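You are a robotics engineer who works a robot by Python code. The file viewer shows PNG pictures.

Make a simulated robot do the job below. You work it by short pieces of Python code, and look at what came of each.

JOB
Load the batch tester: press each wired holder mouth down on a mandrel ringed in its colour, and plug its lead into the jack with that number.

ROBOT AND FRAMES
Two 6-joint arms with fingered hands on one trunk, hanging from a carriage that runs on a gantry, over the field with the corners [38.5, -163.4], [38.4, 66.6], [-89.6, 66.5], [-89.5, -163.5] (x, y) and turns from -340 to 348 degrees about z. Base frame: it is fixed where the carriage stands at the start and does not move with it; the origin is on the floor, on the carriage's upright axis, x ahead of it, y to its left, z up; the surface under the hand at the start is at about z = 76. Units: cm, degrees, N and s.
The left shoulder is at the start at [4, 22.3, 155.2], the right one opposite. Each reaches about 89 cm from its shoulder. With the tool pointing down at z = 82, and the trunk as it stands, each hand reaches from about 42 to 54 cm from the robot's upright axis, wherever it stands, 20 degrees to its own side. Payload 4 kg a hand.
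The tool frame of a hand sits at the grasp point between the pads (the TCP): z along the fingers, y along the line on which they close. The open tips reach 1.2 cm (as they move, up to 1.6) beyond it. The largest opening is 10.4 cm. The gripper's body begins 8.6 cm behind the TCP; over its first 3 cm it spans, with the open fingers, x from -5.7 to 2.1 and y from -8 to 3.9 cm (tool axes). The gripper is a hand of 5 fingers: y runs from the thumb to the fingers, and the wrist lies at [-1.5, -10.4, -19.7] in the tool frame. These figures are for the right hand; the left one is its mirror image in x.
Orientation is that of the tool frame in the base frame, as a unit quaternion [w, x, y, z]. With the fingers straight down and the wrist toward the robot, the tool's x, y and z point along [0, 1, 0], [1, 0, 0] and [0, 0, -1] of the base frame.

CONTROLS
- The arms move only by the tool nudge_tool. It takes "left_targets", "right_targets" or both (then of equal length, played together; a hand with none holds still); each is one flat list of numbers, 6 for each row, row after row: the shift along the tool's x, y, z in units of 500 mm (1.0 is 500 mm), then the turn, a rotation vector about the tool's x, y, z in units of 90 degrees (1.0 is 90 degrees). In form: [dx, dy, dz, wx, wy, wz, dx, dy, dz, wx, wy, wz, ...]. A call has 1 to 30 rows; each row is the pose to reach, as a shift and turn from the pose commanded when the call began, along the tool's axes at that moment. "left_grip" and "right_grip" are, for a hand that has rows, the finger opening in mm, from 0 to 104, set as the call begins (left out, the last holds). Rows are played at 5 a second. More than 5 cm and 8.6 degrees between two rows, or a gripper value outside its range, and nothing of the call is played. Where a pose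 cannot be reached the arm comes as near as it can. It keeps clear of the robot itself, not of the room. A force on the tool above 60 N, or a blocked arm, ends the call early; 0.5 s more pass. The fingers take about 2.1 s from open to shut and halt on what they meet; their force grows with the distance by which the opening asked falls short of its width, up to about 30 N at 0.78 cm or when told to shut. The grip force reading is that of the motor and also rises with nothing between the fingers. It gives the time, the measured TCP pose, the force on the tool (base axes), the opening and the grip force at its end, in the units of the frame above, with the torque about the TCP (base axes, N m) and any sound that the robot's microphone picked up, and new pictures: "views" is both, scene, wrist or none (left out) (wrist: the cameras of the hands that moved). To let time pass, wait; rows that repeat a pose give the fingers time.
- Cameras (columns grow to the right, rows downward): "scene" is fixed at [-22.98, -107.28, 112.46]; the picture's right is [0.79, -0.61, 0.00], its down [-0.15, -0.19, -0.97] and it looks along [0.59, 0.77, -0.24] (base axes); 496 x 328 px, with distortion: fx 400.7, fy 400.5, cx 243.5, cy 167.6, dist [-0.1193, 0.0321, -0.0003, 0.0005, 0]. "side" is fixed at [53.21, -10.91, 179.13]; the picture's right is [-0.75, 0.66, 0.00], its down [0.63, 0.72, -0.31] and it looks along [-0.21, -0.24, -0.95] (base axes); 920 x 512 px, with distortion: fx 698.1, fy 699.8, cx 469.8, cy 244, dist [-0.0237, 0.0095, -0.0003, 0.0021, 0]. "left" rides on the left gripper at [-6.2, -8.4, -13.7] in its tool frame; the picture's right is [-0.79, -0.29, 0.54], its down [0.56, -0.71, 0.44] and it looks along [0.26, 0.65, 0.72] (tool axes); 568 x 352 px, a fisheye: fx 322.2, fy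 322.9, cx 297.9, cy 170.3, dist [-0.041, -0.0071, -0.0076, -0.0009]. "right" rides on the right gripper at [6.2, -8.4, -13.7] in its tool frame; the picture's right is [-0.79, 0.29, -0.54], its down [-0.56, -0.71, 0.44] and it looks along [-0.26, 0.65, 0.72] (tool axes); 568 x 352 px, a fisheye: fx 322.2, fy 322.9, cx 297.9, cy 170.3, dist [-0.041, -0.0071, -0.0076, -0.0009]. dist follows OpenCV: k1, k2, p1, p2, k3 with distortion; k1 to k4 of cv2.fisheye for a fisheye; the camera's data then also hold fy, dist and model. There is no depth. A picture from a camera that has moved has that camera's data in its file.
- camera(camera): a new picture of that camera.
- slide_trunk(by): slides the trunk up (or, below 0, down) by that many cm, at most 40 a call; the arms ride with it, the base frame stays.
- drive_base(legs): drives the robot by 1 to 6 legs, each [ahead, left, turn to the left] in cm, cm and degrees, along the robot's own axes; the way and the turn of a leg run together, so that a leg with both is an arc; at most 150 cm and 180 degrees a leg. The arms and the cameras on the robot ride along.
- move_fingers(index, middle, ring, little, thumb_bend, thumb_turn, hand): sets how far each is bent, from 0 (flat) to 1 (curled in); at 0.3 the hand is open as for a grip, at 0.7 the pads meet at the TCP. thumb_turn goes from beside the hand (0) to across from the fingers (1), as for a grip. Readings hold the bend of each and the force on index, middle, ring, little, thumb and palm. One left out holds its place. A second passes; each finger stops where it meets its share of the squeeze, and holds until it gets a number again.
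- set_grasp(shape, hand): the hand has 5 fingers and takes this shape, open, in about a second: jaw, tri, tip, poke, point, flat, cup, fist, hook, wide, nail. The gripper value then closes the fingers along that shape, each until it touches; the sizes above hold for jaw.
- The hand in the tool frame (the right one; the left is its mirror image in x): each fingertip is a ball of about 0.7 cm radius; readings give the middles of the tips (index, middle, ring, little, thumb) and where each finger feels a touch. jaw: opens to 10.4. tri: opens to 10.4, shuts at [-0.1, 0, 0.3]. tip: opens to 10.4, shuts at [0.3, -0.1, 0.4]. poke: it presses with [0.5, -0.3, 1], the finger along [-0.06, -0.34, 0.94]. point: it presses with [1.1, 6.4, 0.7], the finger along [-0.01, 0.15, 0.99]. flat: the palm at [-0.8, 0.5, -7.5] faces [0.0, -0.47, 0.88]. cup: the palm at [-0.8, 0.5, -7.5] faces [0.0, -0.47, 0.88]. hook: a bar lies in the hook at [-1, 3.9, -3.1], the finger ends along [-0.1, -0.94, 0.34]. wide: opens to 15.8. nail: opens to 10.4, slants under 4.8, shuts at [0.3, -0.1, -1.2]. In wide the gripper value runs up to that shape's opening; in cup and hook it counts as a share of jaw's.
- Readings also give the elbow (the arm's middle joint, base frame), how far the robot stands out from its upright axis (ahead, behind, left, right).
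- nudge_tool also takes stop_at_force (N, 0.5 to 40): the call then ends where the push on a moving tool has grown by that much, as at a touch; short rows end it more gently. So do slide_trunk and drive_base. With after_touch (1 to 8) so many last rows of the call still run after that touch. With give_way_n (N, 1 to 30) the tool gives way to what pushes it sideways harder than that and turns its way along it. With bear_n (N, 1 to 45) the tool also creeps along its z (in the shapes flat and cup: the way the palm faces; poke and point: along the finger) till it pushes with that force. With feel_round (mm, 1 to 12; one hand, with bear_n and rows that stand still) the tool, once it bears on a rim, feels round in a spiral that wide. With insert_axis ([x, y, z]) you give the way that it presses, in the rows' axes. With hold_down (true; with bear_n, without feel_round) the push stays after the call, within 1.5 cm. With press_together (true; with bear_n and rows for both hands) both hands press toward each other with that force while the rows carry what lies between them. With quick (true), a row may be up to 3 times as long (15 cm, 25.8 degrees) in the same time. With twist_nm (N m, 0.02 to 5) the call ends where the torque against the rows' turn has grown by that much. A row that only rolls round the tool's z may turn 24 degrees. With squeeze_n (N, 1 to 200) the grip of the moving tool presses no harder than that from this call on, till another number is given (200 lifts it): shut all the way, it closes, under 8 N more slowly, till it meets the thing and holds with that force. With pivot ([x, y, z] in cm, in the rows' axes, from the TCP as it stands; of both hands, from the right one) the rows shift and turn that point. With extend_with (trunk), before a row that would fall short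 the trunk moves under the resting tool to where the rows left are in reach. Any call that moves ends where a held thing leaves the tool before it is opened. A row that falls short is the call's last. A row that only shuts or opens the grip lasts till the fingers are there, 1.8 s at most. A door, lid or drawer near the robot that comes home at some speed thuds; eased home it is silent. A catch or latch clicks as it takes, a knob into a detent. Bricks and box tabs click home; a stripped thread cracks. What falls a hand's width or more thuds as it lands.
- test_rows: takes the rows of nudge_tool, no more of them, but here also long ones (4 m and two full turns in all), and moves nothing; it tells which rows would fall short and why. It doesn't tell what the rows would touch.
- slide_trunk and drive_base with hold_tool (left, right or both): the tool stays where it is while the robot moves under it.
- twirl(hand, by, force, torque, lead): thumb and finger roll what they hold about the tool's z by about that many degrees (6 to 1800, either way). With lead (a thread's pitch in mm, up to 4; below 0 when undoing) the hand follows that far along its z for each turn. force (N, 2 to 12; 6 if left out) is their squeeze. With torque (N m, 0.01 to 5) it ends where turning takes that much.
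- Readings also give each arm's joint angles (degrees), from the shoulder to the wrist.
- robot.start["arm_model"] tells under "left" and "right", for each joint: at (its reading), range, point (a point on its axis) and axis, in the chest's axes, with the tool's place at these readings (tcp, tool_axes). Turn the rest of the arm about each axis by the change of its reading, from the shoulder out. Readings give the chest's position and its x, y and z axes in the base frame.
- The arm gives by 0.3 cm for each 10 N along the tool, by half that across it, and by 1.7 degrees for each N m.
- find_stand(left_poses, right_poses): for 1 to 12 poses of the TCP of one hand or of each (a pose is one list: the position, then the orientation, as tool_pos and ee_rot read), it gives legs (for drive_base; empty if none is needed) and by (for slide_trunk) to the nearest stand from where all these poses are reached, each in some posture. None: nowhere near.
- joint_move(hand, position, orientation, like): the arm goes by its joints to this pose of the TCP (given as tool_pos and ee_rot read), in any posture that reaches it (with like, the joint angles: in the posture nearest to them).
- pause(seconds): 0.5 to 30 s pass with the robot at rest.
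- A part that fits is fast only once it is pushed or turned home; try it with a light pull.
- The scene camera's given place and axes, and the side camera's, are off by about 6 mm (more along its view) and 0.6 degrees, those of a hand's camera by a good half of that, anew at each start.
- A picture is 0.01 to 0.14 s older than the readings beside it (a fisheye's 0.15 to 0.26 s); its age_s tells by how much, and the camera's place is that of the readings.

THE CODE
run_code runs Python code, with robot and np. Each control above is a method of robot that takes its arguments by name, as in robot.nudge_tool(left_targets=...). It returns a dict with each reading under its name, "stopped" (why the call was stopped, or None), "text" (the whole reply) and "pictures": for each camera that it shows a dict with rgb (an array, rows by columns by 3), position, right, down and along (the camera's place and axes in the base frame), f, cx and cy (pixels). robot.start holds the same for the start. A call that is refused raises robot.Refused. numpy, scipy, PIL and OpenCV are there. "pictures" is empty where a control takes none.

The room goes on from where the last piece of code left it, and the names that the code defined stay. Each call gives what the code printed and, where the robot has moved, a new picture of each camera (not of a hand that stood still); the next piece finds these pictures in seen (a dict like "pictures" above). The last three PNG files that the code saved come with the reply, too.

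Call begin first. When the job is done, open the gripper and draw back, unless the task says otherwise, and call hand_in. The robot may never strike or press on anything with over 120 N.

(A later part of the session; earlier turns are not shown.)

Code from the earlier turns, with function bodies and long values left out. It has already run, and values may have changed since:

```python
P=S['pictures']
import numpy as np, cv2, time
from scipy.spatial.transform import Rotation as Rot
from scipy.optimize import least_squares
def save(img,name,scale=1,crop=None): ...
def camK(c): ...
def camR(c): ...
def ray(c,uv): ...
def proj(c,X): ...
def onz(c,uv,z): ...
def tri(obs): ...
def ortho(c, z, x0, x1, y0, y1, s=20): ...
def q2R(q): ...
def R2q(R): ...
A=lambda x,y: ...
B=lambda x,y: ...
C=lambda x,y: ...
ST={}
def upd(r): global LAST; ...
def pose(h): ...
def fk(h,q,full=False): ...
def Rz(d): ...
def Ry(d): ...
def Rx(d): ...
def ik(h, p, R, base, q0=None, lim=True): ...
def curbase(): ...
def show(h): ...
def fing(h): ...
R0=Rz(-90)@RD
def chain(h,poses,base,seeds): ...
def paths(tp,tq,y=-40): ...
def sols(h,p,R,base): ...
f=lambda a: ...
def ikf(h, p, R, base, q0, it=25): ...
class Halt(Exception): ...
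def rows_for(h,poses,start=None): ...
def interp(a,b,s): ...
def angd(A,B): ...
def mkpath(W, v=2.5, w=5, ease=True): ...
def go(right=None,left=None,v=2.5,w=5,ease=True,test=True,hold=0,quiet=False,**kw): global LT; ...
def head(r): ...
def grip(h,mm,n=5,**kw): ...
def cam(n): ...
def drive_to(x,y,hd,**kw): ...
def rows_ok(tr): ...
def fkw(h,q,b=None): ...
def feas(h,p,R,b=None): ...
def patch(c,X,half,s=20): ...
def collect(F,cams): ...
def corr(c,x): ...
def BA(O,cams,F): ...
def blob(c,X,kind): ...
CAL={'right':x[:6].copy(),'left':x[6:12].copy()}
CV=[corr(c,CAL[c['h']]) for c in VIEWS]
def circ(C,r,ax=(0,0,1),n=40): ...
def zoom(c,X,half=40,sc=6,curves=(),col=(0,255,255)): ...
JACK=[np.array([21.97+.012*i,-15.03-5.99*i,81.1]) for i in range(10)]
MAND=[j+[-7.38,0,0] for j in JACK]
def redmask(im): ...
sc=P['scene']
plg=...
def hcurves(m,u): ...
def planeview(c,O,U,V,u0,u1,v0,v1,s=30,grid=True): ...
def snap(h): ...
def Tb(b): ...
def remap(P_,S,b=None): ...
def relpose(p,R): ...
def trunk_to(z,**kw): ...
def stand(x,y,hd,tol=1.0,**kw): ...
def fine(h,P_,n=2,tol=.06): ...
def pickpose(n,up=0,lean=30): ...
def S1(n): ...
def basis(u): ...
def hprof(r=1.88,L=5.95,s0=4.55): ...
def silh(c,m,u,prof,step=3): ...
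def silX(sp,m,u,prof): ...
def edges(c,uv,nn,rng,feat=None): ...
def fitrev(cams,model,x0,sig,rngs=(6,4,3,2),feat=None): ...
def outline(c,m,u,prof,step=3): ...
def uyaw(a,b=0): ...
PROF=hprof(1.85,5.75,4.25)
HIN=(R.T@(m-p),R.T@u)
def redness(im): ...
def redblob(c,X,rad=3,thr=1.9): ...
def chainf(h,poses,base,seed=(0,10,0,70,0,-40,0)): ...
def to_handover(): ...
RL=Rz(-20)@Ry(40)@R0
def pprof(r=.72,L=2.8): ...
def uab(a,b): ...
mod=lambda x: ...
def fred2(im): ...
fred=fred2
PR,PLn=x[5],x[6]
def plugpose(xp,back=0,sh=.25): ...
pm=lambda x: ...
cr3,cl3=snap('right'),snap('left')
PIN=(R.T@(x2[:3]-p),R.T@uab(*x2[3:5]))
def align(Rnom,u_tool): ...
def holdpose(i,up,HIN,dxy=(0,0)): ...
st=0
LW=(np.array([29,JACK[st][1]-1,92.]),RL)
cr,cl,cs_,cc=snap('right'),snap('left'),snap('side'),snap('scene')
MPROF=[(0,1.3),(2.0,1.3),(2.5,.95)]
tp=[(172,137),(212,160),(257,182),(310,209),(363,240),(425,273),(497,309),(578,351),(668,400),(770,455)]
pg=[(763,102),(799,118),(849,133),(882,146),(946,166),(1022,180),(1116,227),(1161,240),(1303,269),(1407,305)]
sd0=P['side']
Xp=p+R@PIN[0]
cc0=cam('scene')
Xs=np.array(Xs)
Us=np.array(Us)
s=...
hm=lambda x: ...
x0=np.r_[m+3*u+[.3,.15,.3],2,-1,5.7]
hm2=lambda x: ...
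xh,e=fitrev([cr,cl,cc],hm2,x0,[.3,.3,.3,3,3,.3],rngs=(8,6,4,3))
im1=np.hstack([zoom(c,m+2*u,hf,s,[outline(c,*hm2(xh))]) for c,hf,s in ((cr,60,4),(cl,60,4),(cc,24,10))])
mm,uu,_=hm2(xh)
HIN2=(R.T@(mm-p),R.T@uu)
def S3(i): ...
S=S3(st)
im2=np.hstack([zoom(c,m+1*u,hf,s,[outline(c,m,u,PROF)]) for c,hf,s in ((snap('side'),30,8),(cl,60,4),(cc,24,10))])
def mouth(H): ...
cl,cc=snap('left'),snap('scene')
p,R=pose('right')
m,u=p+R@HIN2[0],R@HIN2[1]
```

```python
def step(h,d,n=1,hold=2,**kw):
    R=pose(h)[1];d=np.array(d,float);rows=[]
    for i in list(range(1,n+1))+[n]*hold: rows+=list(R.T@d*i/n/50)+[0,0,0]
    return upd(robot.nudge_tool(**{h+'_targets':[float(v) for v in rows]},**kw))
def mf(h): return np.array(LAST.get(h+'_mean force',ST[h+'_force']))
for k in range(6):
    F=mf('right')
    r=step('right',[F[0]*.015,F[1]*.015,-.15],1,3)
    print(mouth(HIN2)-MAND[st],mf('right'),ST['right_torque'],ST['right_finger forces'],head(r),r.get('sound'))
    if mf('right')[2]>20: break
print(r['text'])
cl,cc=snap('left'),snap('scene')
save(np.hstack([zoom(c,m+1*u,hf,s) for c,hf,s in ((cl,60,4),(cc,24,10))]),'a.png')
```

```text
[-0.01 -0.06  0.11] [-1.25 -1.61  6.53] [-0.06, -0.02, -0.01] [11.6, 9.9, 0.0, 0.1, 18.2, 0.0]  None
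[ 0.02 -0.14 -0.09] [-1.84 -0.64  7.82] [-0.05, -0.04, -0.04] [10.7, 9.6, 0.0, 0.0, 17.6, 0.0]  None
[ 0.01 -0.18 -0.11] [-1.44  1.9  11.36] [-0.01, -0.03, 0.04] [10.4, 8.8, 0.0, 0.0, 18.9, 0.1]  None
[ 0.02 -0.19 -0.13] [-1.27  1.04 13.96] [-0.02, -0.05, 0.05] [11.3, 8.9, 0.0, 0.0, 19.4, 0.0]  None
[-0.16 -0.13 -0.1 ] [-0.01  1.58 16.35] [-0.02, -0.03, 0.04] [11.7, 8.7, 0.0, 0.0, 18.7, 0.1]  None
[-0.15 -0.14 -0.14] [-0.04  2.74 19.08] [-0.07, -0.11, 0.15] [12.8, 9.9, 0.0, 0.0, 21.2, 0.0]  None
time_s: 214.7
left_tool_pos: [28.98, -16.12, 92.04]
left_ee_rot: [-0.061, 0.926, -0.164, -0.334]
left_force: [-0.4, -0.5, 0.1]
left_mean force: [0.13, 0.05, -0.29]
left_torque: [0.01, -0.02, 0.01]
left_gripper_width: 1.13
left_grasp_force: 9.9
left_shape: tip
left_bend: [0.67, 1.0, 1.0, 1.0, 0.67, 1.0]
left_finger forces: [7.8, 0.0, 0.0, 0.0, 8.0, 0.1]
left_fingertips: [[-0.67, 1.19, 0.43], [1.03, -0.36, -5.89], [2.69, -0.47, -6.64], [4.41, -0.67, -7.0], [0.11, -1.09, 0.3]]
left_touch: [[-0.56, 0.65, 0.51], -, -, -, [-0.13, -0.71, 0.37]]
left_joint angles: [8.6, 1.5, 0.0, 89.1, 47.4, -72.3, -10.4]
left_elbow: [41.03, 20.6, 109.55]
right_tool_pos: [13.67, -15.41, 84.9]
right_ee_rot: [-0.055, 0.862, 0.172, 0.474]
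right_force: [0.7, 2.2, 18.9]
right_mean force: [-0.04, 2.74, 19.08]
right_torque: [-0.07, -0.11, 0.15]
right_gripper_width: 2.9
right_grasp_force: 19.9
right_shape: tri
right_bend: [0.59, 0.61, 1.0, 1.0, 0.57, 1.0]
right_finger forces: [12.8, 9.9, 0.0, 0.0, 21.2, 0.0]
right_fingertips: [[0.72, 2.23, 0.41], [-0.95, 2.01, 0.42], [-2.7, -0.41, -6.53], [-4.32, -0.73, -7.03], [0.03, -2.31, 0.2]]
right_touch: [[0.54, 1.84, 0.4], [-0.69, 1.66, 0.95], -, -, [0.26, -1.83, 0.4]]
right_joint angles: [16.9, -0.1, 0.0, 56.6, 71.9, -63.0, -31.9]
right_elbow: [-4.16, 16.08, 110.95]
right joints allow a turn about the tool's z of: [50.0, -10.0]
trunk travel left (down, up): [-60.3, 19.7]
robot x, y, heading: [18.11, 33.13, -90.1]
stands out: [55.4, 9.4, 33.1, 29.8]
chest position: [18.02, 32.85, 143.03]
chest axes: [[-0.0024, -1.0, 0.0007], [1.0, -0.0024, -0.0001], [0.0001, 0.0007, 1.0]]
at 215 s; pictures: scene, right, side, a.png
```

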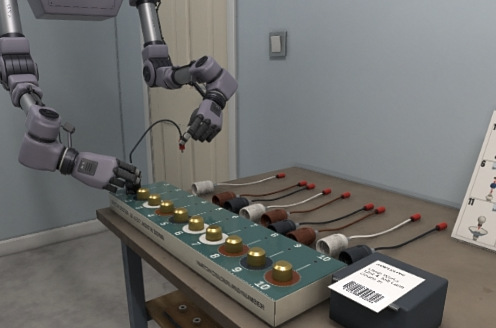

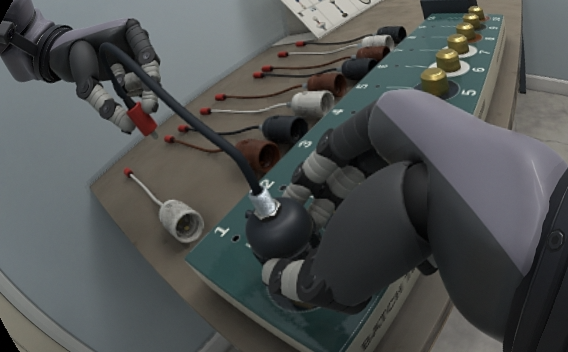

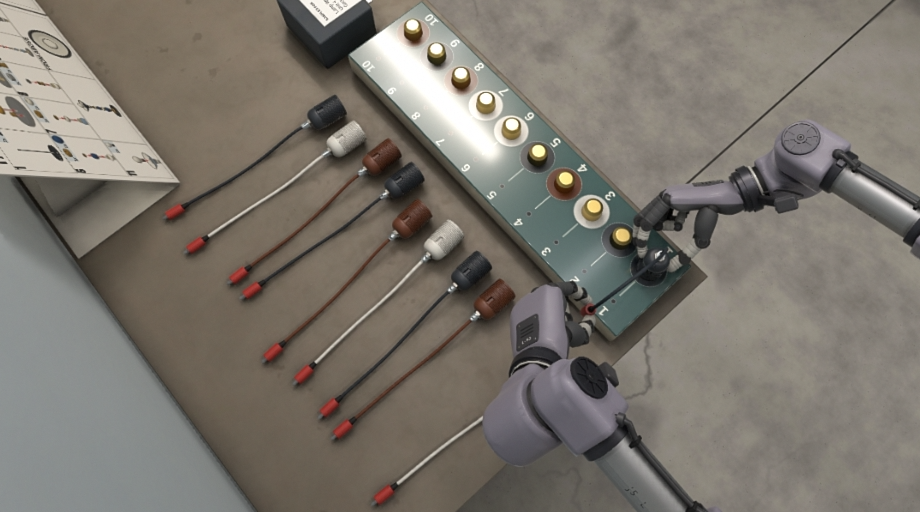

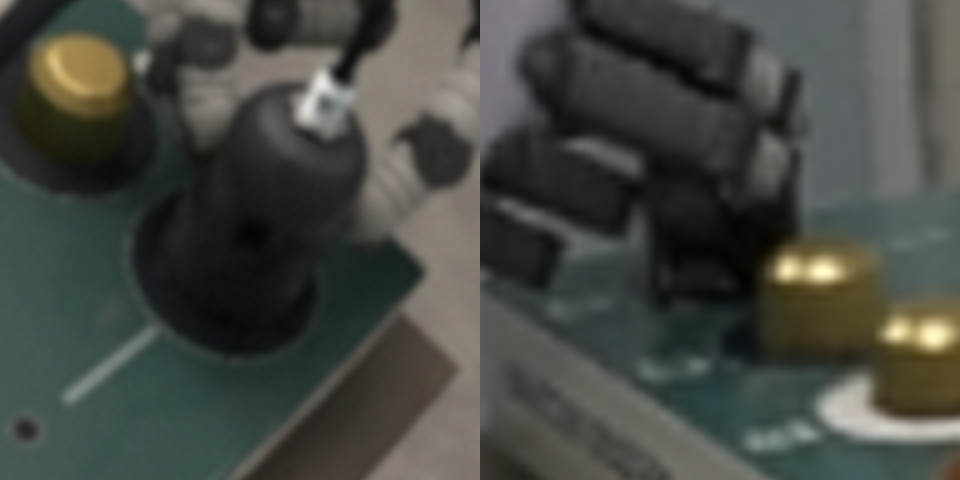

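```python
for d in (.35,.25,.15,.1,.08,.08):
    F=mf('right');r=step('right',[F[0]*.015,F[1]*.015,d],1,3)
    print(mouth(HIN2)-MAND[st],mf('right'),head(r))
    if mf('right')[2]<-2: break
r=step('right',[0,0,-1.0],8,0,stop_at_force=16);print(mouth(HIN2)-MAND[st],mf('right'),head(r))
r=step('right',[0,0,.02*mf('right')[2]+.1],1,3);print(mouth(HIN2)-MAND[st],mf('right'))
grip('right',50,4);fing('right')
p,R=pose('right');back=-Rz(20)[:,0]
go(right=(p+back*5+[0,0,1.5],R),v=1)
cr,cl,cc=snap('right'),snap('left'),snap('scene')
zz=np.array([0,0,1.])
save(np.hstack([zoom(c,MAND[st]+[0,0,3],hf,s,[outline(c,MAND[st],zz,PROF)]) for c,hf,s in ((cr,60,4),(cl,60,4),(cc,24,10))]),'a.png')
```

```text
[-0.17 -0.09 -0.13] [ 0.4   0.22 11.04] 
[-0.04 -0.12 -0.14] [ 0.82 -2.4   5.38] 
[-0.05 -0.13 -0.12] [ 0.8  -2.53  2.86] 
[-0.06 -0.11 -0.09] [ 0.75 -3.51 -0.45] 
[-0.06 -0.13 -0.09] [ 0.43 -1.46 -0.02] 
[-0.1  -0.04 -0.03] [ 0.2  -1.3  -3.49] 
[-0.16 -0.15 -0.11] [-1.4  1.4  1. ] 
[-0.18 -0.14 -0.09] [-2.04 -1.93 -0.47]
right tri bend [0.51, 0.51, 0.95, 0.96, 0.51, 1.0] ff [0.0, 0.0, 0.0, 0.0, 0.0, 0.1] tips [[0.86, 3.1, 0.38], [-1.01, 3.16, 0.46], [-2.54, -0.73, -5.52], [-4.19, -0.9, -6.24], [-0.03, -3.31, 0.31]] w 5.01
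at 227 s; pictures: scene, right, side, a.png
```

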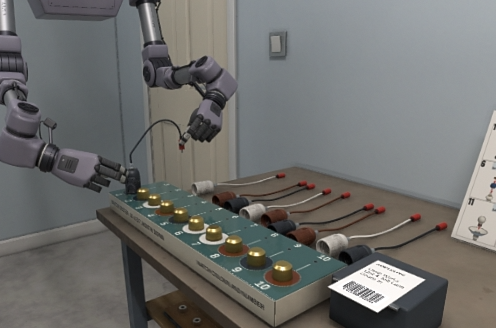

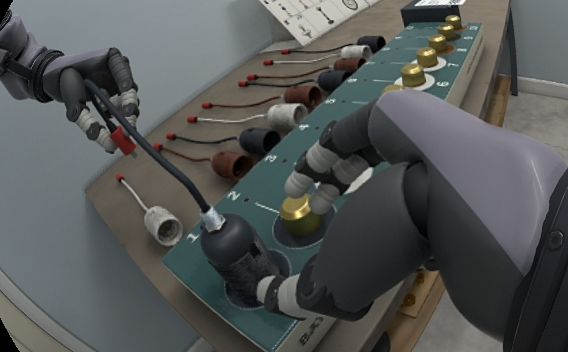

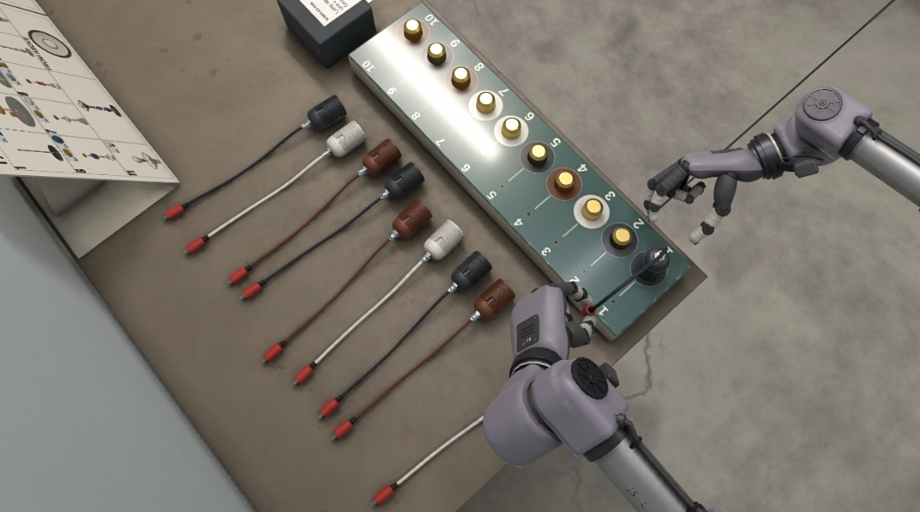

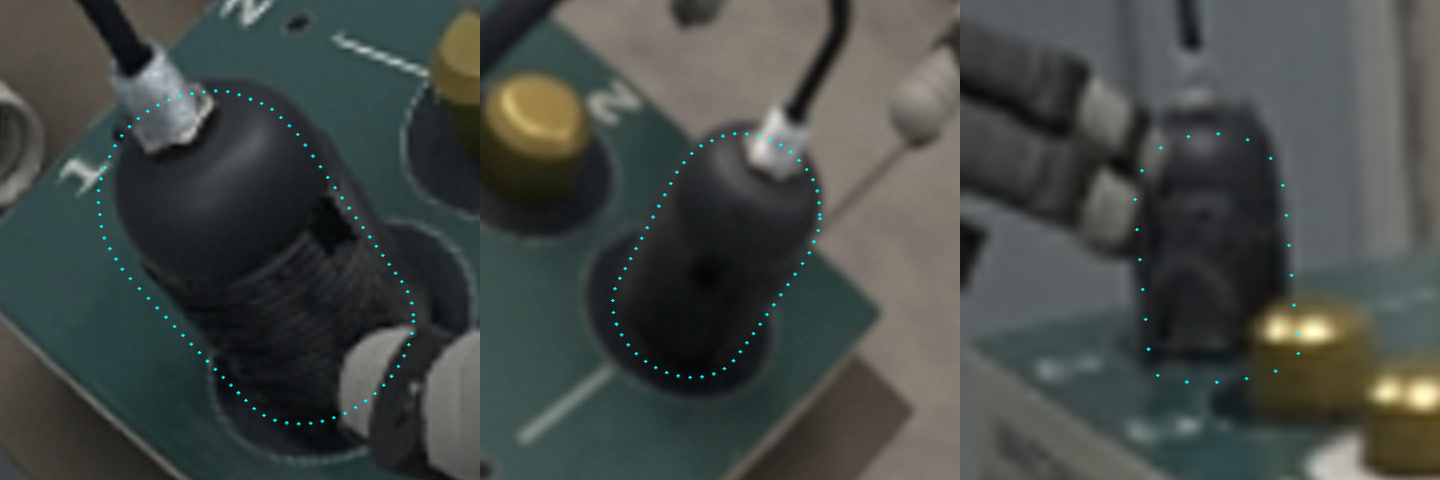

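```python
CT={}
for h in ('right','left'):
    L=[c for c in CV if c['h']==h]
    CT[h]=(np.mean([c['tR'].T@(c['position']-c['tp']) for c in L],0),Rot.from_matrix([c['tR'].T@camR(c) for c in L]).mean().as_matrix())
def vcam(h,P_):
    c={k:v for k,v in CV[0].items() if k in('f','fy','cx','cy','dist','model')}
    c['position']=P_[0]+P_[1]@CT[h][0];c['right'],c['down'],c['along']=(P_[1]@CT[h][1]).T;return c
J=JACK[st];b=(17,J[1]+48,-90,143)
for cp in ([7,-12,95],[10,-13,96],[4,-10,93],[8,10,98],[5,10,96]):
    cp=np.array([cp[0],J[1]+cp[1],cp[2]]);res=[]
    for yaw in range(-20,80,15):
      for lean in range(-75,-10,15):
        for pit in (-30,-15,0,15,30):
            R=Rz(yaw)@Ry(lean)@Rx(pit)@R0;p=cp-R@CT['right'][0];u=proj(vcam('right',(p,R)),J)
            if not(90<u[0]<245 and 70<u[1]<290): continue
            tips=p+np.array([[.8,3,.4],[0,-3,.3],[-4.4,0,-3.5],[-1,5,-4]])@R.T
            if any(t[2]<86.5 and t[0]>7 for t in tips): continue
            a=chainf('right',[(p,R)],b)
            if a and a[0]>2: res.append((round(a[0]),yaw,lean,pit,(p-[0,J[1],0]).round(1).tolist(),u.round().tolist(),a[4][0].round().tolist()))
    res.sort(key=lambda r:-r[0]);print(cp)
    for r in res[:4]: print('  ',r)
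LP=lambda up:(J+[0,0,2.6+up],RL)
print(f(chainf('left',[LP(3),LP(-1)],b)))
```

```text
[  7.   -27.03  95.  ]
[ 10.   -28.03  96.  ]
[  4.   -25.03  93.  ]
[ 8.   -5.03 98.  ]
   (3, 40, -30, -30, [15.9, -1.9, 88.2], [204.0, 286.0], [5.0, -8.0, 0.0, 80.0, 61.0, -51.0, -48.0])
[ 5.   -5.03 96.  ]
([5.0, 59.0, 11.0], [[9, -6, 79, 42, -65, -17], [11, -6, 68, 46, -59, -24]])
at 227 s; pictures: none, as the robot has not moved
```

```python
HANDPTS=np.array([[.8,3,.4],[0,-3,.3],[-1,3,.4],[-4.4,0,-3.5],[-2.7,0,-3],[-1,5,-4],[0,-4,-2],[-5.5,0,-9],[-4.4,3,-7]])
rng=np.random.default_rng(0);cand=[]
for k in range(60000):
    az=rng.uniform(-75,60);el=rng.uniform(25,55);d=rng.uniform(17,32)
    cp=J+d*np.array([-np.cos(np.radians(az))*np.cos(np.radians(el)),np.sin(np.radians(az))*np.cos(np.radians(el)),np.sin(np.radians(el))])
    yaw,lean,pit=rng.uniform(-20,90),rng.uniform(-90,-10),rng.uniform(-40,40)
    R=Rz(yaw)@Ry(lean)@Rx(pit)@R0;p=cp-R@CT['right'][0]
    pc=(R@CT['right'][1]).T@(J-cp)
    if pc[2]<0: continue
    th=np.arctan2(np.hypot(*pc[:2]),pc[2]);u=np.array([298,170])+322*th*pc[:2]/np.hypot(*pc[:2])
    if not(80<u[0]<235 and 70<u[1]<300): continue
    tips=p+HANDPTS@R.T
    if any(t[2]<86.5 and t[0]>7 for t in tips) or any(t[0]>10 and t[1]>J[1]-4.5 and t[2]<100 for t in tips) or tips[:,2].min()<80: continue
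    a=chainf('right',[(p,R)],b)
    if a and a[0]>3: cand.append((az,el,d,yaw,lean,pit,a[0],*(p-[0,J[1],0]),*u))
    if len(cand)>1500: break
cand=np.array(cand);print(len(cand),k)
for a0 in range(-75,60,12):
    c_=cand[(cand[:,0]>a0)&(cand[:,0]<a0+12)]
    if len(c_):
        sc_=c_[:,2]+.25*np.abs(c_[:,1]-32)-.1*np.minimum(c_[:,6],12)
        for i in np.argsort(sc_)[:2]: print(c_[i].round())
```

```text
331 59999
[-16.  50.  29.  40. -28.  -5.   7.  11. -12.  89.  88. 244.]
[-16.  47.  30.   8. -27.  40.   7.   3.  -3.  86. 135. 107.]
[ -7.  51.  25.  64. -20. -16.   4.  16.  -9.  88. 137. 238.]
[ -7.  39.  29.  22. -32.  15.   5.   5.  -6.  83. 103. 137.]
[  2.  42.  26.  58. -13. -28.   9.  12. -10.  89.  82. 221.]
[  6.  34.  29.  39. -23.  -7.  12.   4.  -6.  83. 108. 114.]
[ 18.  32.  28.  43. -28. -30.  14.   8.  -4.  86. 124. 219.]
[ 20.  30.  28.  25. -30.  -6.  12.   5.  -0.  81. 129. 112.]
[ 28.  34.  27.  15. -29. -17.   8.   5.  -1.  84.  88. 187.]
[ 26.  35.  27.  42. -11. -31.  10.   8.  -4.  88. 111. 191.]
[ 34.  31.  26.  17. -11. -15.   4.   3.   0.  83.  87.  81.]
[ 38.  38.  26.  32. -13. -36.   5.  10.  -3.  90. 104. 242.]
[ 46.  27.  29.  11. -20. -27.   5.   4.   5.  84.  93. 146.]
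[ 52.  27.  31.  23. -12. -32.   4.   7.   6.  87. 149. 167.]
at 227 s; pictures: none, as the robot has not moved
```

```python
PINL=.85
def jackpose(i,up,PIN,dxy=(0,0)):
    R=align(RL,PIN[1]);tip=PIN[0]-PIN[1]*(PLn/2+PINL)
    return (JACK[i]+[dxy[0],dxy[1],up]-R@tip,R)
def obsA(i): return (np.array([7.5,JACK[i][1]-4.2,86.5]),Rz(43)@Ry(-28)@Rx(-30)@R0)
def obsB(i): return (np.array([10,JACK[i][1]-12.5,88.5]),Rz(42)@Ry(-30)@Rx(-8)@R0)
p,R=pose('right')
grip('right',40,2)
go(right=[(p+back*3,R),obsA(st)])
go(left=[jackpose(st,5,PIN),jackpose(st,.7,PIN)],v=1.2,hold=1);fine('left',jackpose(st,.7,PIN))
ca,cl,cc=snap('right'),snap('left'),snap('scene')
go(right=obsB(st),hold=2);cb=snap('right')
show('left');fing('left')
p,R=pose('left');Xc,u=p+R@PIN[0],R@PIN[1];tip=Xc-u*(PLn/2+PINL)
save(np.hstack([zoom(c,tip+[0,0,.8],hf,s,[outline(c,Xc-u*PLn/2,u,pprof(PR,PLn)),circ(tip,.25,u,8),circ(JACK[st],.3,n=8)]) for c,hf,s in ((ca,30,8),(cb,30,8),(cc,15,16))]),'a.png')
```

```text
left p [ 22.31 -15.28  84.4 ] x [ 0.68 -0.25 -0.69] y [-0.35 -0.94  0.01] z [-0.65  0.23 -0.72] w 1.2 gf 8.7 F [-0.2, 0.3, -0.7] T [0.03, 0.04, 0.01] q [11.6, -4.9, 0.0, 70.1, 49.6, -61.3, -22.1] elb [37.44, 18.55, 110.14]
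left tip bend [0.67, 1.0, 1.0, 1.0, 0.67, 1.0] ff [7.9, 0.0, 0.0, 0.0, 8.0, 0.0] tips [[-0.57, 1.08, 0.21], [1.03, -0.36, -5.89], [2.69, -0.47, -6.64], [4.41, -0.67, -7.0], [0.13, -1.19, 0.29]] w 1.2
at 237 s; pictures: scene, right, left, side, a.png
```

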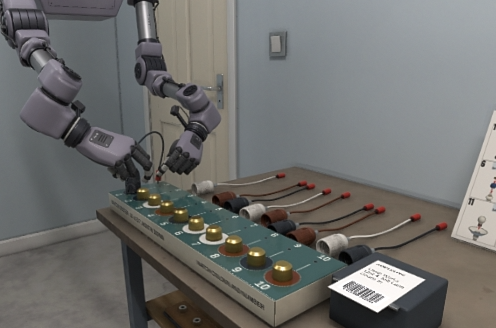

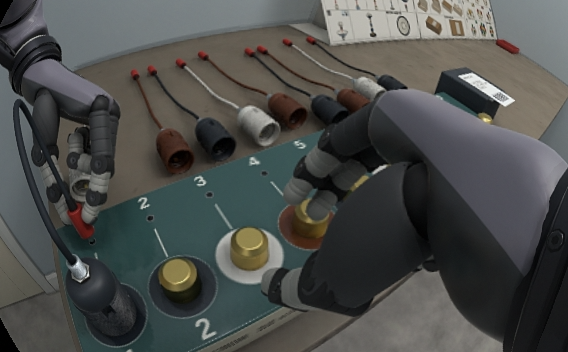

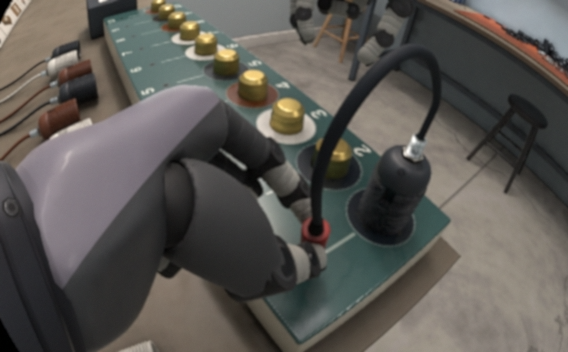

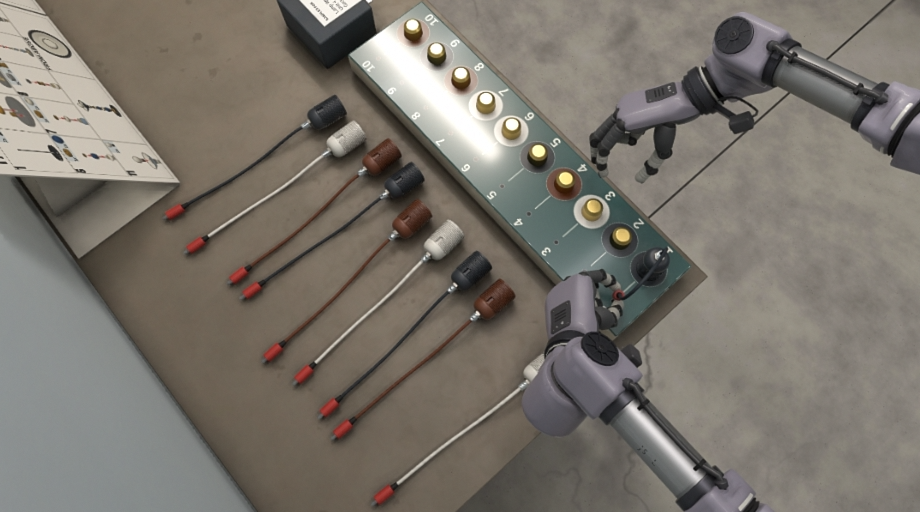

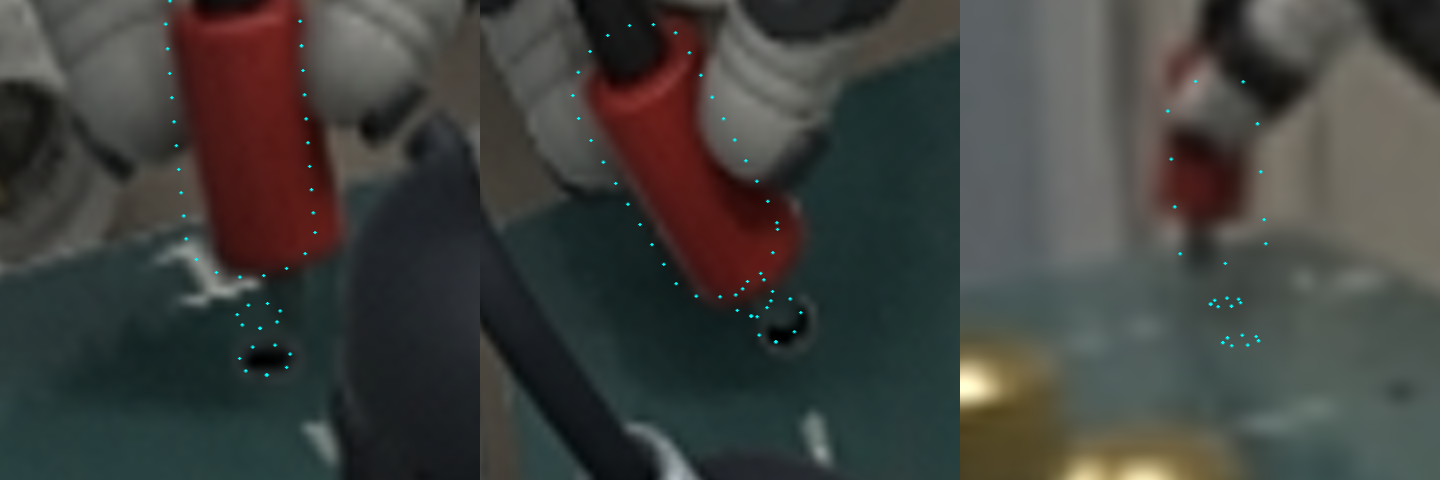

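```python
def jackpix(c,X,rad=4.5):
    u=proj(c,X);x0,y0=int(round(u[0]))-10,int(round(u[1]))-10
    g=cv2.GaussianBlur(c['rgb'][y0:y0+21,x0:x0+21].astype(np.float32)[...,1],(0,0),.8)
    yy,xx=np.mgrid[y0:y0+21,x0:x0+21];near=np.hypot(xx-u[0],yy-u[1])<rad
    k=np.where(near,g,999).argmin();ux,uy=xx.flat[k],yy.flat[k];gm=g.flat[k]
    rr=np.hypot(xx-ux,yy-uy);bg=np.median(g[(rr>4.5)&(rr<7)])
    if bg-gm<10: return None
    w=np.clip((gm+bg)/2-g,0,None)*(rr<5)
    return np.array([(w*xx).sum(),(w*yy).sum()])/w.sum()
def anchor(c,X,uv):
    d=ray(c,uv);v=X-c['position'];off=v-(v@d)*d
    c2={k:v for k,v in c.items()};c2['position']=c['position']+off;return c2,off
def fitplug(cams,i,PIN,show_=True):
    cs=[]
    for c in cams:
        uj=jackpix(c,JACK[i])
        if uj is None: print('no jack');cs.append(c);continue
        c2,off=anchor(c,JACK[i],uj);cs.append(c2);print('anchor',off,end=' ')
    p,R=pose('left');Xc,u=p+R@PIN[0],R@PIN[1]
    x0=np.r_[Xc,-np.degrees(np.arctan2(u[1],u[2])),np.degrees(np.arcsin(u[0]))]
    x,e=fitrev(cs,pm,x0,[.15,.15,.1,4,4],feat=fred)
    u=uab(*x[3:5]);tip=x[:3]-u*(PLn/2+PINL)
    print('\nfit d',x-x0,'tilt',x[3:5],'tip-jack',tip-JACK[i],round(e,2))
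    im=np.hstack([zoom(c,tip+[0,0,1.3],32,6,[outline(c,*pm(x)),circ(tip,.25,u,8),JACK[i]]) for c in cs])
    return (R.T@(x[:3]-p),R.T@u),im
PIN2,im=fitplug([ca,cb],st,PIN);print(PIN,PIN2)
go(left=jackpose(st,.45,PIN2),v=.5,ease=False,test=False,hold=2)
cb2=snap('right');go(right=obsA(st),hold=2);ca2=snap('right')
PIN3,im2=fitplug([ca2,cb2],st,PIN2);print(PIN3)
save(np.vstack([im,im2]),'a.png',1.3)
```

```text
anchor [ 0.01  0.02 -0.  ] anchor [ 0.13 -0.    0.11] 
fit d [ 0.17 -0.18 -0.03 -3.39  6.83] tilt [-3.34  6.92] tip-jack [-0.28 -0.23  0.67] 0.23
(array([-0.17, -0.12,  0.69]), array([-0.69,  0.01, -0.73])) (array([ 0.01, -0.02,  0.56]), array([-0.62, -0.09, -0.78]))
anchor [ 0.01  0.06 -0.01] anchor [0.05 0.15 0.08] 
fit d [-0.29  0.21 -0.02  0.72  3.51] tilt [0.88 3.63] tip-jack [-0.29  0.12  0.55] 0.21
(array([-0.24, -0.11,  0.79]), array([-0.57, -0.1 , -0.82]))
at 240 s; pictures: scene, right, left, side, a.png
```

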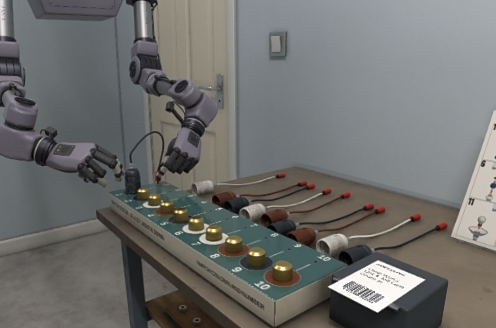

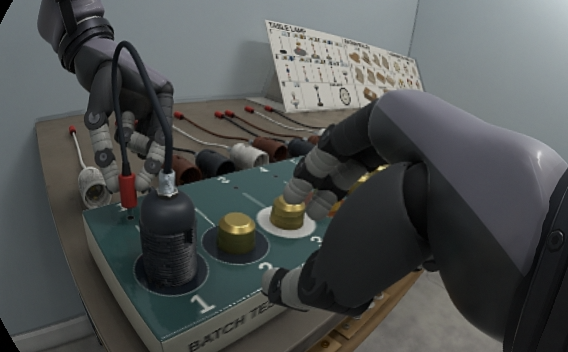

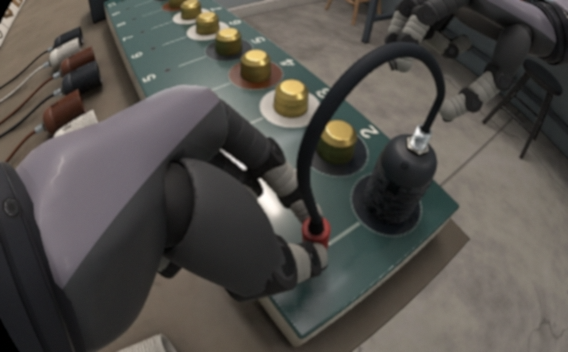

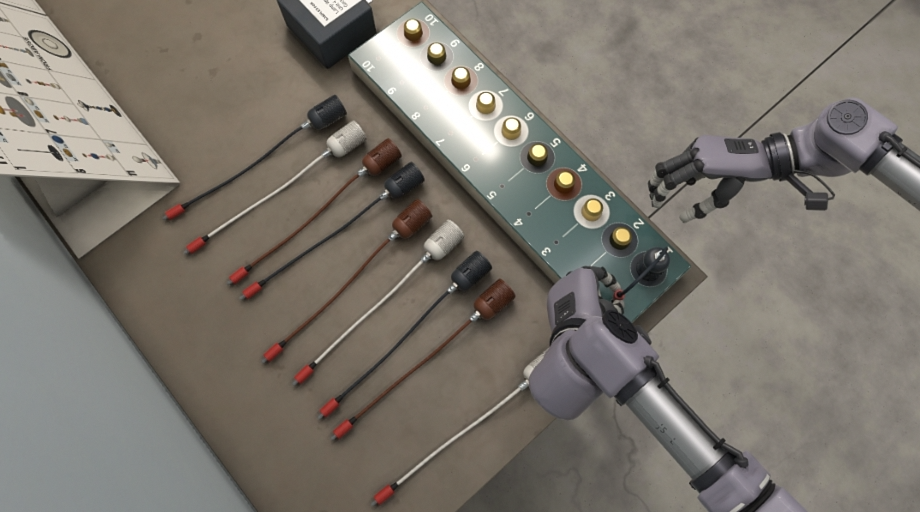

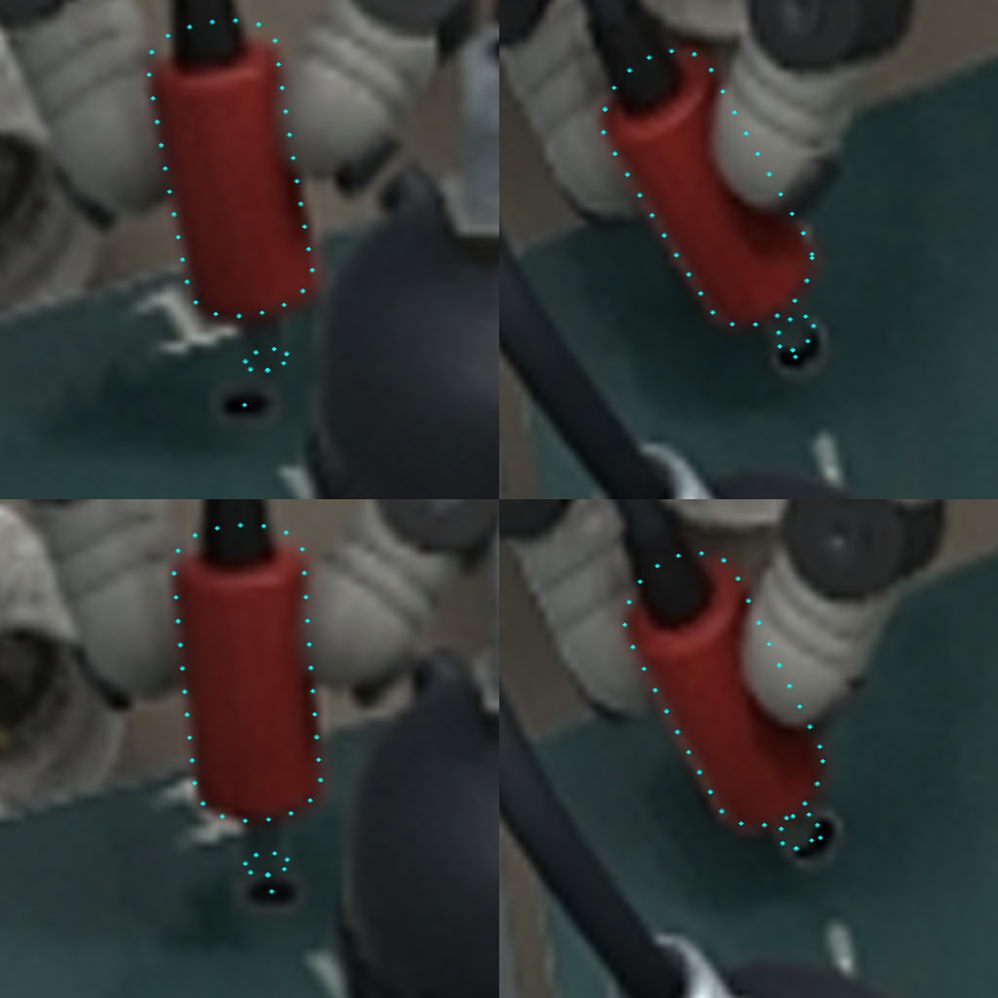

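```python
_silh=silh
KEEP=[None]
def silh(c,m,u,prof,step=3):
    if KEEP[0] is None: return _silh(c,m,u,prof,step)
    sp=_silh(c,m,u,prof,min(step,1.5));pr=np.array(prof)
    s=pr[sp[:,0].astype(int),0]*(1-sp[:,4])+pr[sp[:,2].astype(int),0]*sp[:,4]
    return sp[KEEP[0](s)]
def fitplug(cams,i,PIN,sig=(.2,.2,.15,2,2)):
    cs=[]
    for c in cams:
        uj=jackpix(c,JACK[i])
        if uj is None: print('no jack');cs.append(c);continue
        c2,off=anchor(c,JACK[i],uj);cs.append(c2);print('anchor',off,end=' ')
    p,R=pose('left');Xc,u=p+R@PIN[0],R@PIN[1]
    x0=np.r_[Xc,-np.degrees(np.arctan2(u[1],u[2])),np.degrees(np.arcsin(u[0]))]
    KEEP[0]=lambda s:(s<.8)|((s>2.3)&(s<2.66))
    try:
        x,e=fitrev(cs,pm,x0,sig,feat=fred)
        u=uab(*x[3:5]);tip=x[:3]-u*(PLn/2+PINL)
        im=np.hstack([zoom(c,tip+[0,0,1.3],32,6,[outline(c,*pm(x)),circ(tip,.25,u,8),JACK[i]]) for c in cs])
    finally: KEEP[0]=None
    print('\nfit d',x-x0,'tilt',x[3:5],'tip-jack',tip-JACK[i],round(e,2))
    return (R.T@(x[:3]-p),R.T@u),tip-JACK[i],im
PIN3,d,im=fitplug([ca2,cb2],st,PIN2);print(PIN3)
step('left',[-d[0],-d[1],.35-d[2]],2,3)
ca3=snap('right');go(right=obsB(st),hold=2);cb3=snap('right')
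PIN4,d,im2=fitplug([ca3,cb3],st,PIN3);print(PIN4)
save(np.vstack([im,im2]),'a.png',1.3)
```

```text
anchor [ 0.01  0.06 -0.01] anchor [0.05 0.15 0.08] 
fit d [-0.32  0.2   0.01  0.98  2.86] tilt [1.13 2.97] tip-jack [-0.3   0.12  0.58] 0.16
(array([-0.28, -0.1 ,  0.78]), array([-0.57, -0.09, -0.81]))
Traceback (most recent call last):
  File "code46", line 27, in <module>
    ca3=snap('right');go(right=obsB(st),hold=2);cb3=snap('right')
                      ~~^^^^^^^^^^^^^^^^^^^^^^^
Halt: test_rows: right hand would fall short: row 6, 7 (row 6: the arm is stretched; short by 0.5 cm and 1.0 degrees; the last pose is in reach with the trunk moved by -10.0 cm; with extend_with the robot looks for a place from which the rows are in reach)
right fingertips at the last pose, as now bent (base frame): [[12.3, -29.4, 89.0], [11.1, -30.4, 88.1], [5.3, -30.0, 91.9], [3.8, -30.9, 91.6], [8.4, -25.6, 88.0]]
at 241 s; pictures: scene, side
```

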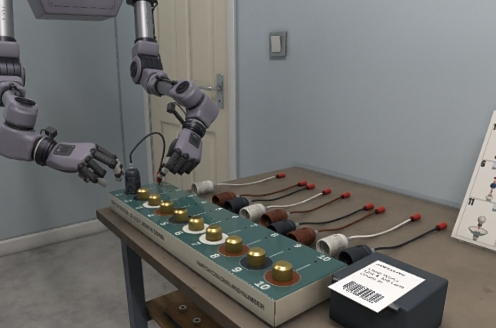

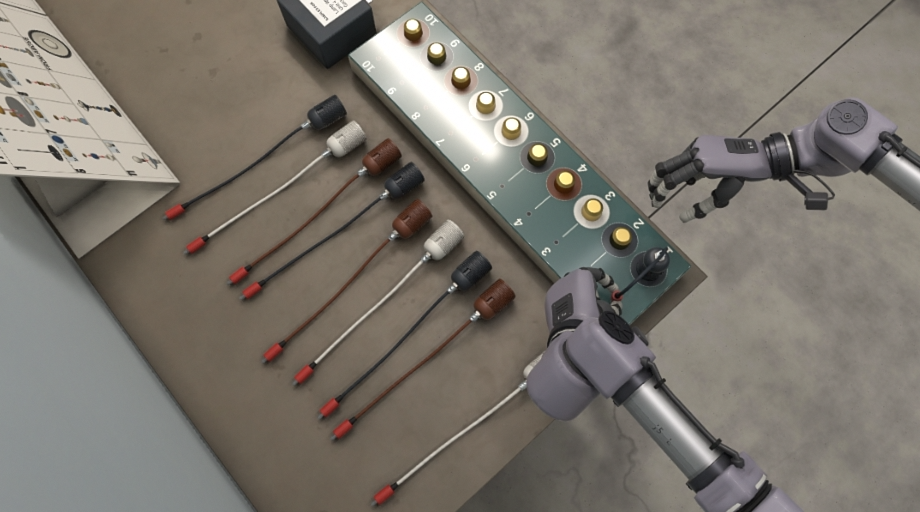

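```python
def obsB(i): return (np.array([10,JACK[i][1]-11.3,90]),Rz(38)@Ry(-30)@Rx(-8)@R0)
print(curbase(),f(chainf('right',[obsA(st),obsB(st)],curbase())),f(chainf('right',[obsA(st),obsB(st)],(18,JACK[st][1]+45,-90,142))),f(chainf('left',[LP(3),LP(-1)],(18,JACK[st][1]+45,-90,142))))
go(right=obsB(st),hold=2);cb3=snap('right')
PIN4,d,im2=fitplug([ca3,cb3],st,PIN3);print(PIN4,curbase())
save(np.vstack([im,im2]),'a.png',1.3)
```

```text
(18.11, 33.13, -90.1, 142.99) ([9.0, 55.0, 28.0], [[12, 5, 68, 77, -55, -58], [34, -2, 50, 49, -65, -39]]) ([8.0, 56.0, 28.0], [[5, 5, 79, 75, -56, -53], [25, -3, 66, 47, -70, -33]]) ([2.0, 61.0, 9.0], [[3, -9, 87, 39, -67, -16], [5, -8, 78, 43, -61, -21]])
anchor [ 0.03 -0.02  0.06] anchor [0.08 0.07 0.07] 
fit d [-0.03 -0.11  0.13  0.79  2.35] tilt [1.93 5.33] tip-jack [-0.31  0.05  0.46] 0.04
(array([-0.37,  0.01,  0.67]), array([-0.54, -0.09, -0.84])) (18.11, 33.13, -90.1, 142.99)
at 243 s; pictures: scene, right, side, a.png
```

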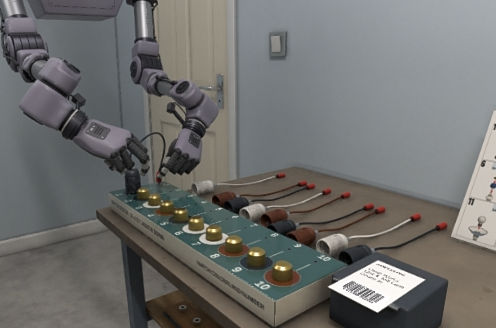

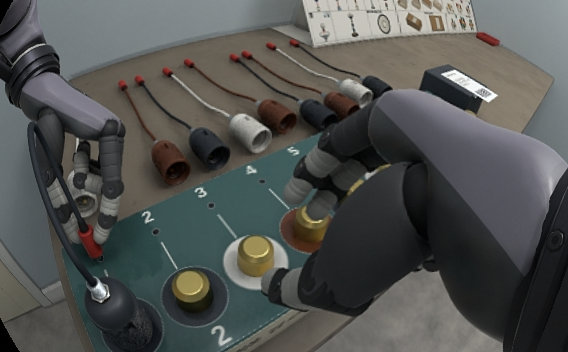

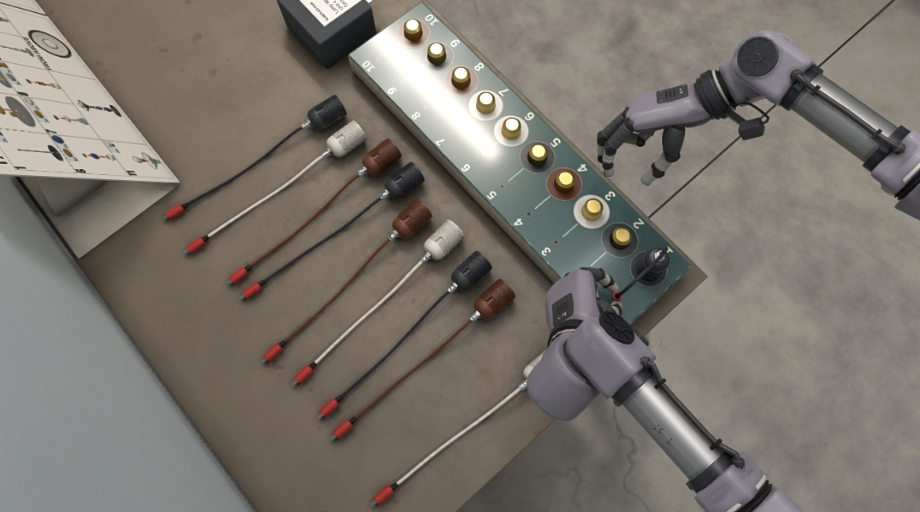

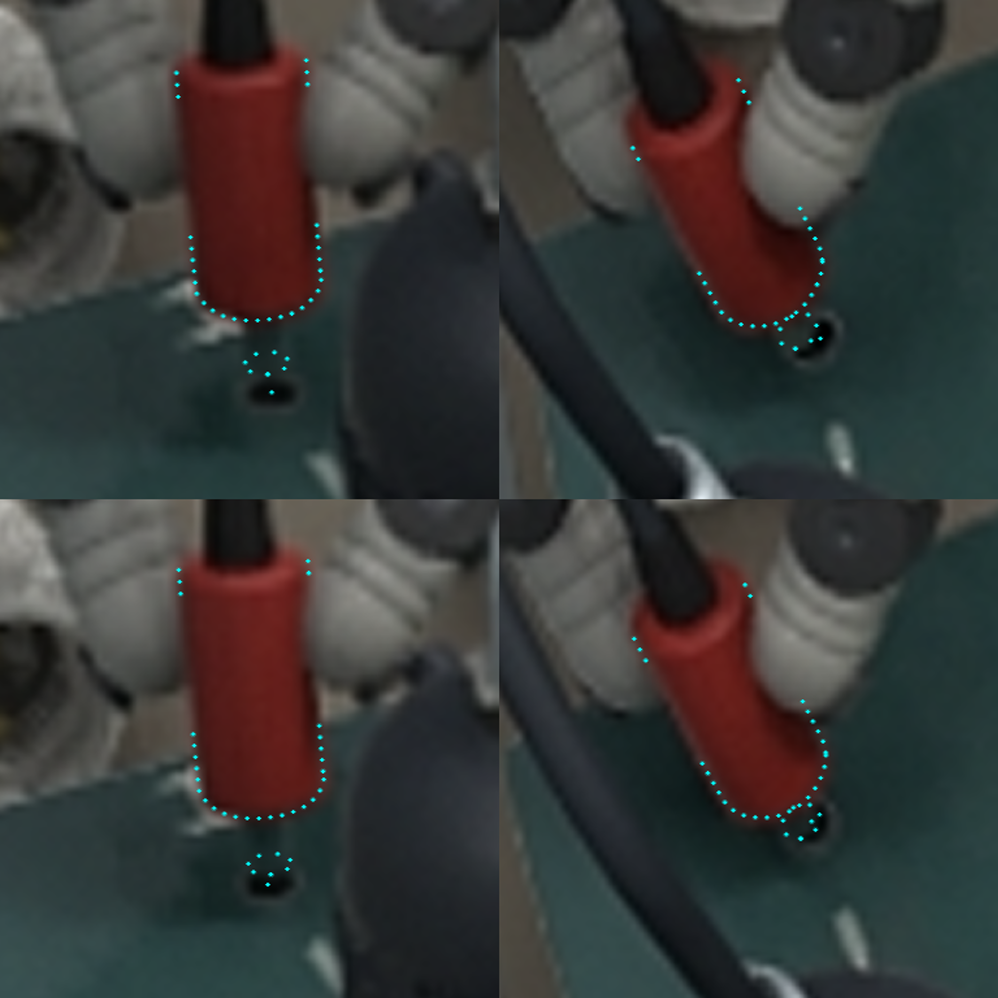

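```python
cl4=snap('left');cc4=snap('scene')
def crop(c,u,half,sc):
    x0,y0=int(u[0])-half,int(u[1])-half
    M=np.array([[sc,0,-x0*sc+(sc-1)/2],[0,sc,-y0*sc+(sc-1)/2]],float)
    return cv2.warpAffine(c['rgb'],M,(2*half*sc,2*half*sc),flags=cv2.INTER_CUBIC)
def cross(im):
    im=im.copy();h=im.shape[0]//2;im[h,::4]=(0,255,255);im[::4,h]=(0,255,255);return im
a=np.hstack([cross(crop(c,(316,232),30,6)) for c in (cl3,cl,cl4)])
b=np.hstack([cross(crop(c,(158,180),15,12)) for c in (cc,cc4,cc4)])
save(np.vstack([a,b]),'a.png',1.2);show('left');fing('left')
```

```text
left p [ 22.52 -15.31  84.08] x [ 0.76 -0.21 -0.62] y [-0.34 -0.94 -0.09] z [-0.56  0.28 -0.78] w 1.19 gf 9.2 F [1.3, -0.5, 0.3] T [-0.01, 0.0, 0.01] q [12.3, -7.7, 0.0, 71.0, 37.4, -63.5, -15.9] elb [35.64, 18.58, 110.38]
left tip bend [0.67, 1.0, 1.0, 1.0, 0.67, 1.0] ff [7.8, 0.0, 0.0, 0.0, 7.9, 0.1] tips [[-0.69, 1.21, 0.41], [1.03, -0.36, -5.89], [2.69, -0.47, -6.64], [4.41, -0.67, -7.0], [0.03, -1.13, 0.26]] w 1.19
at 243 s; pictures: a.png
```

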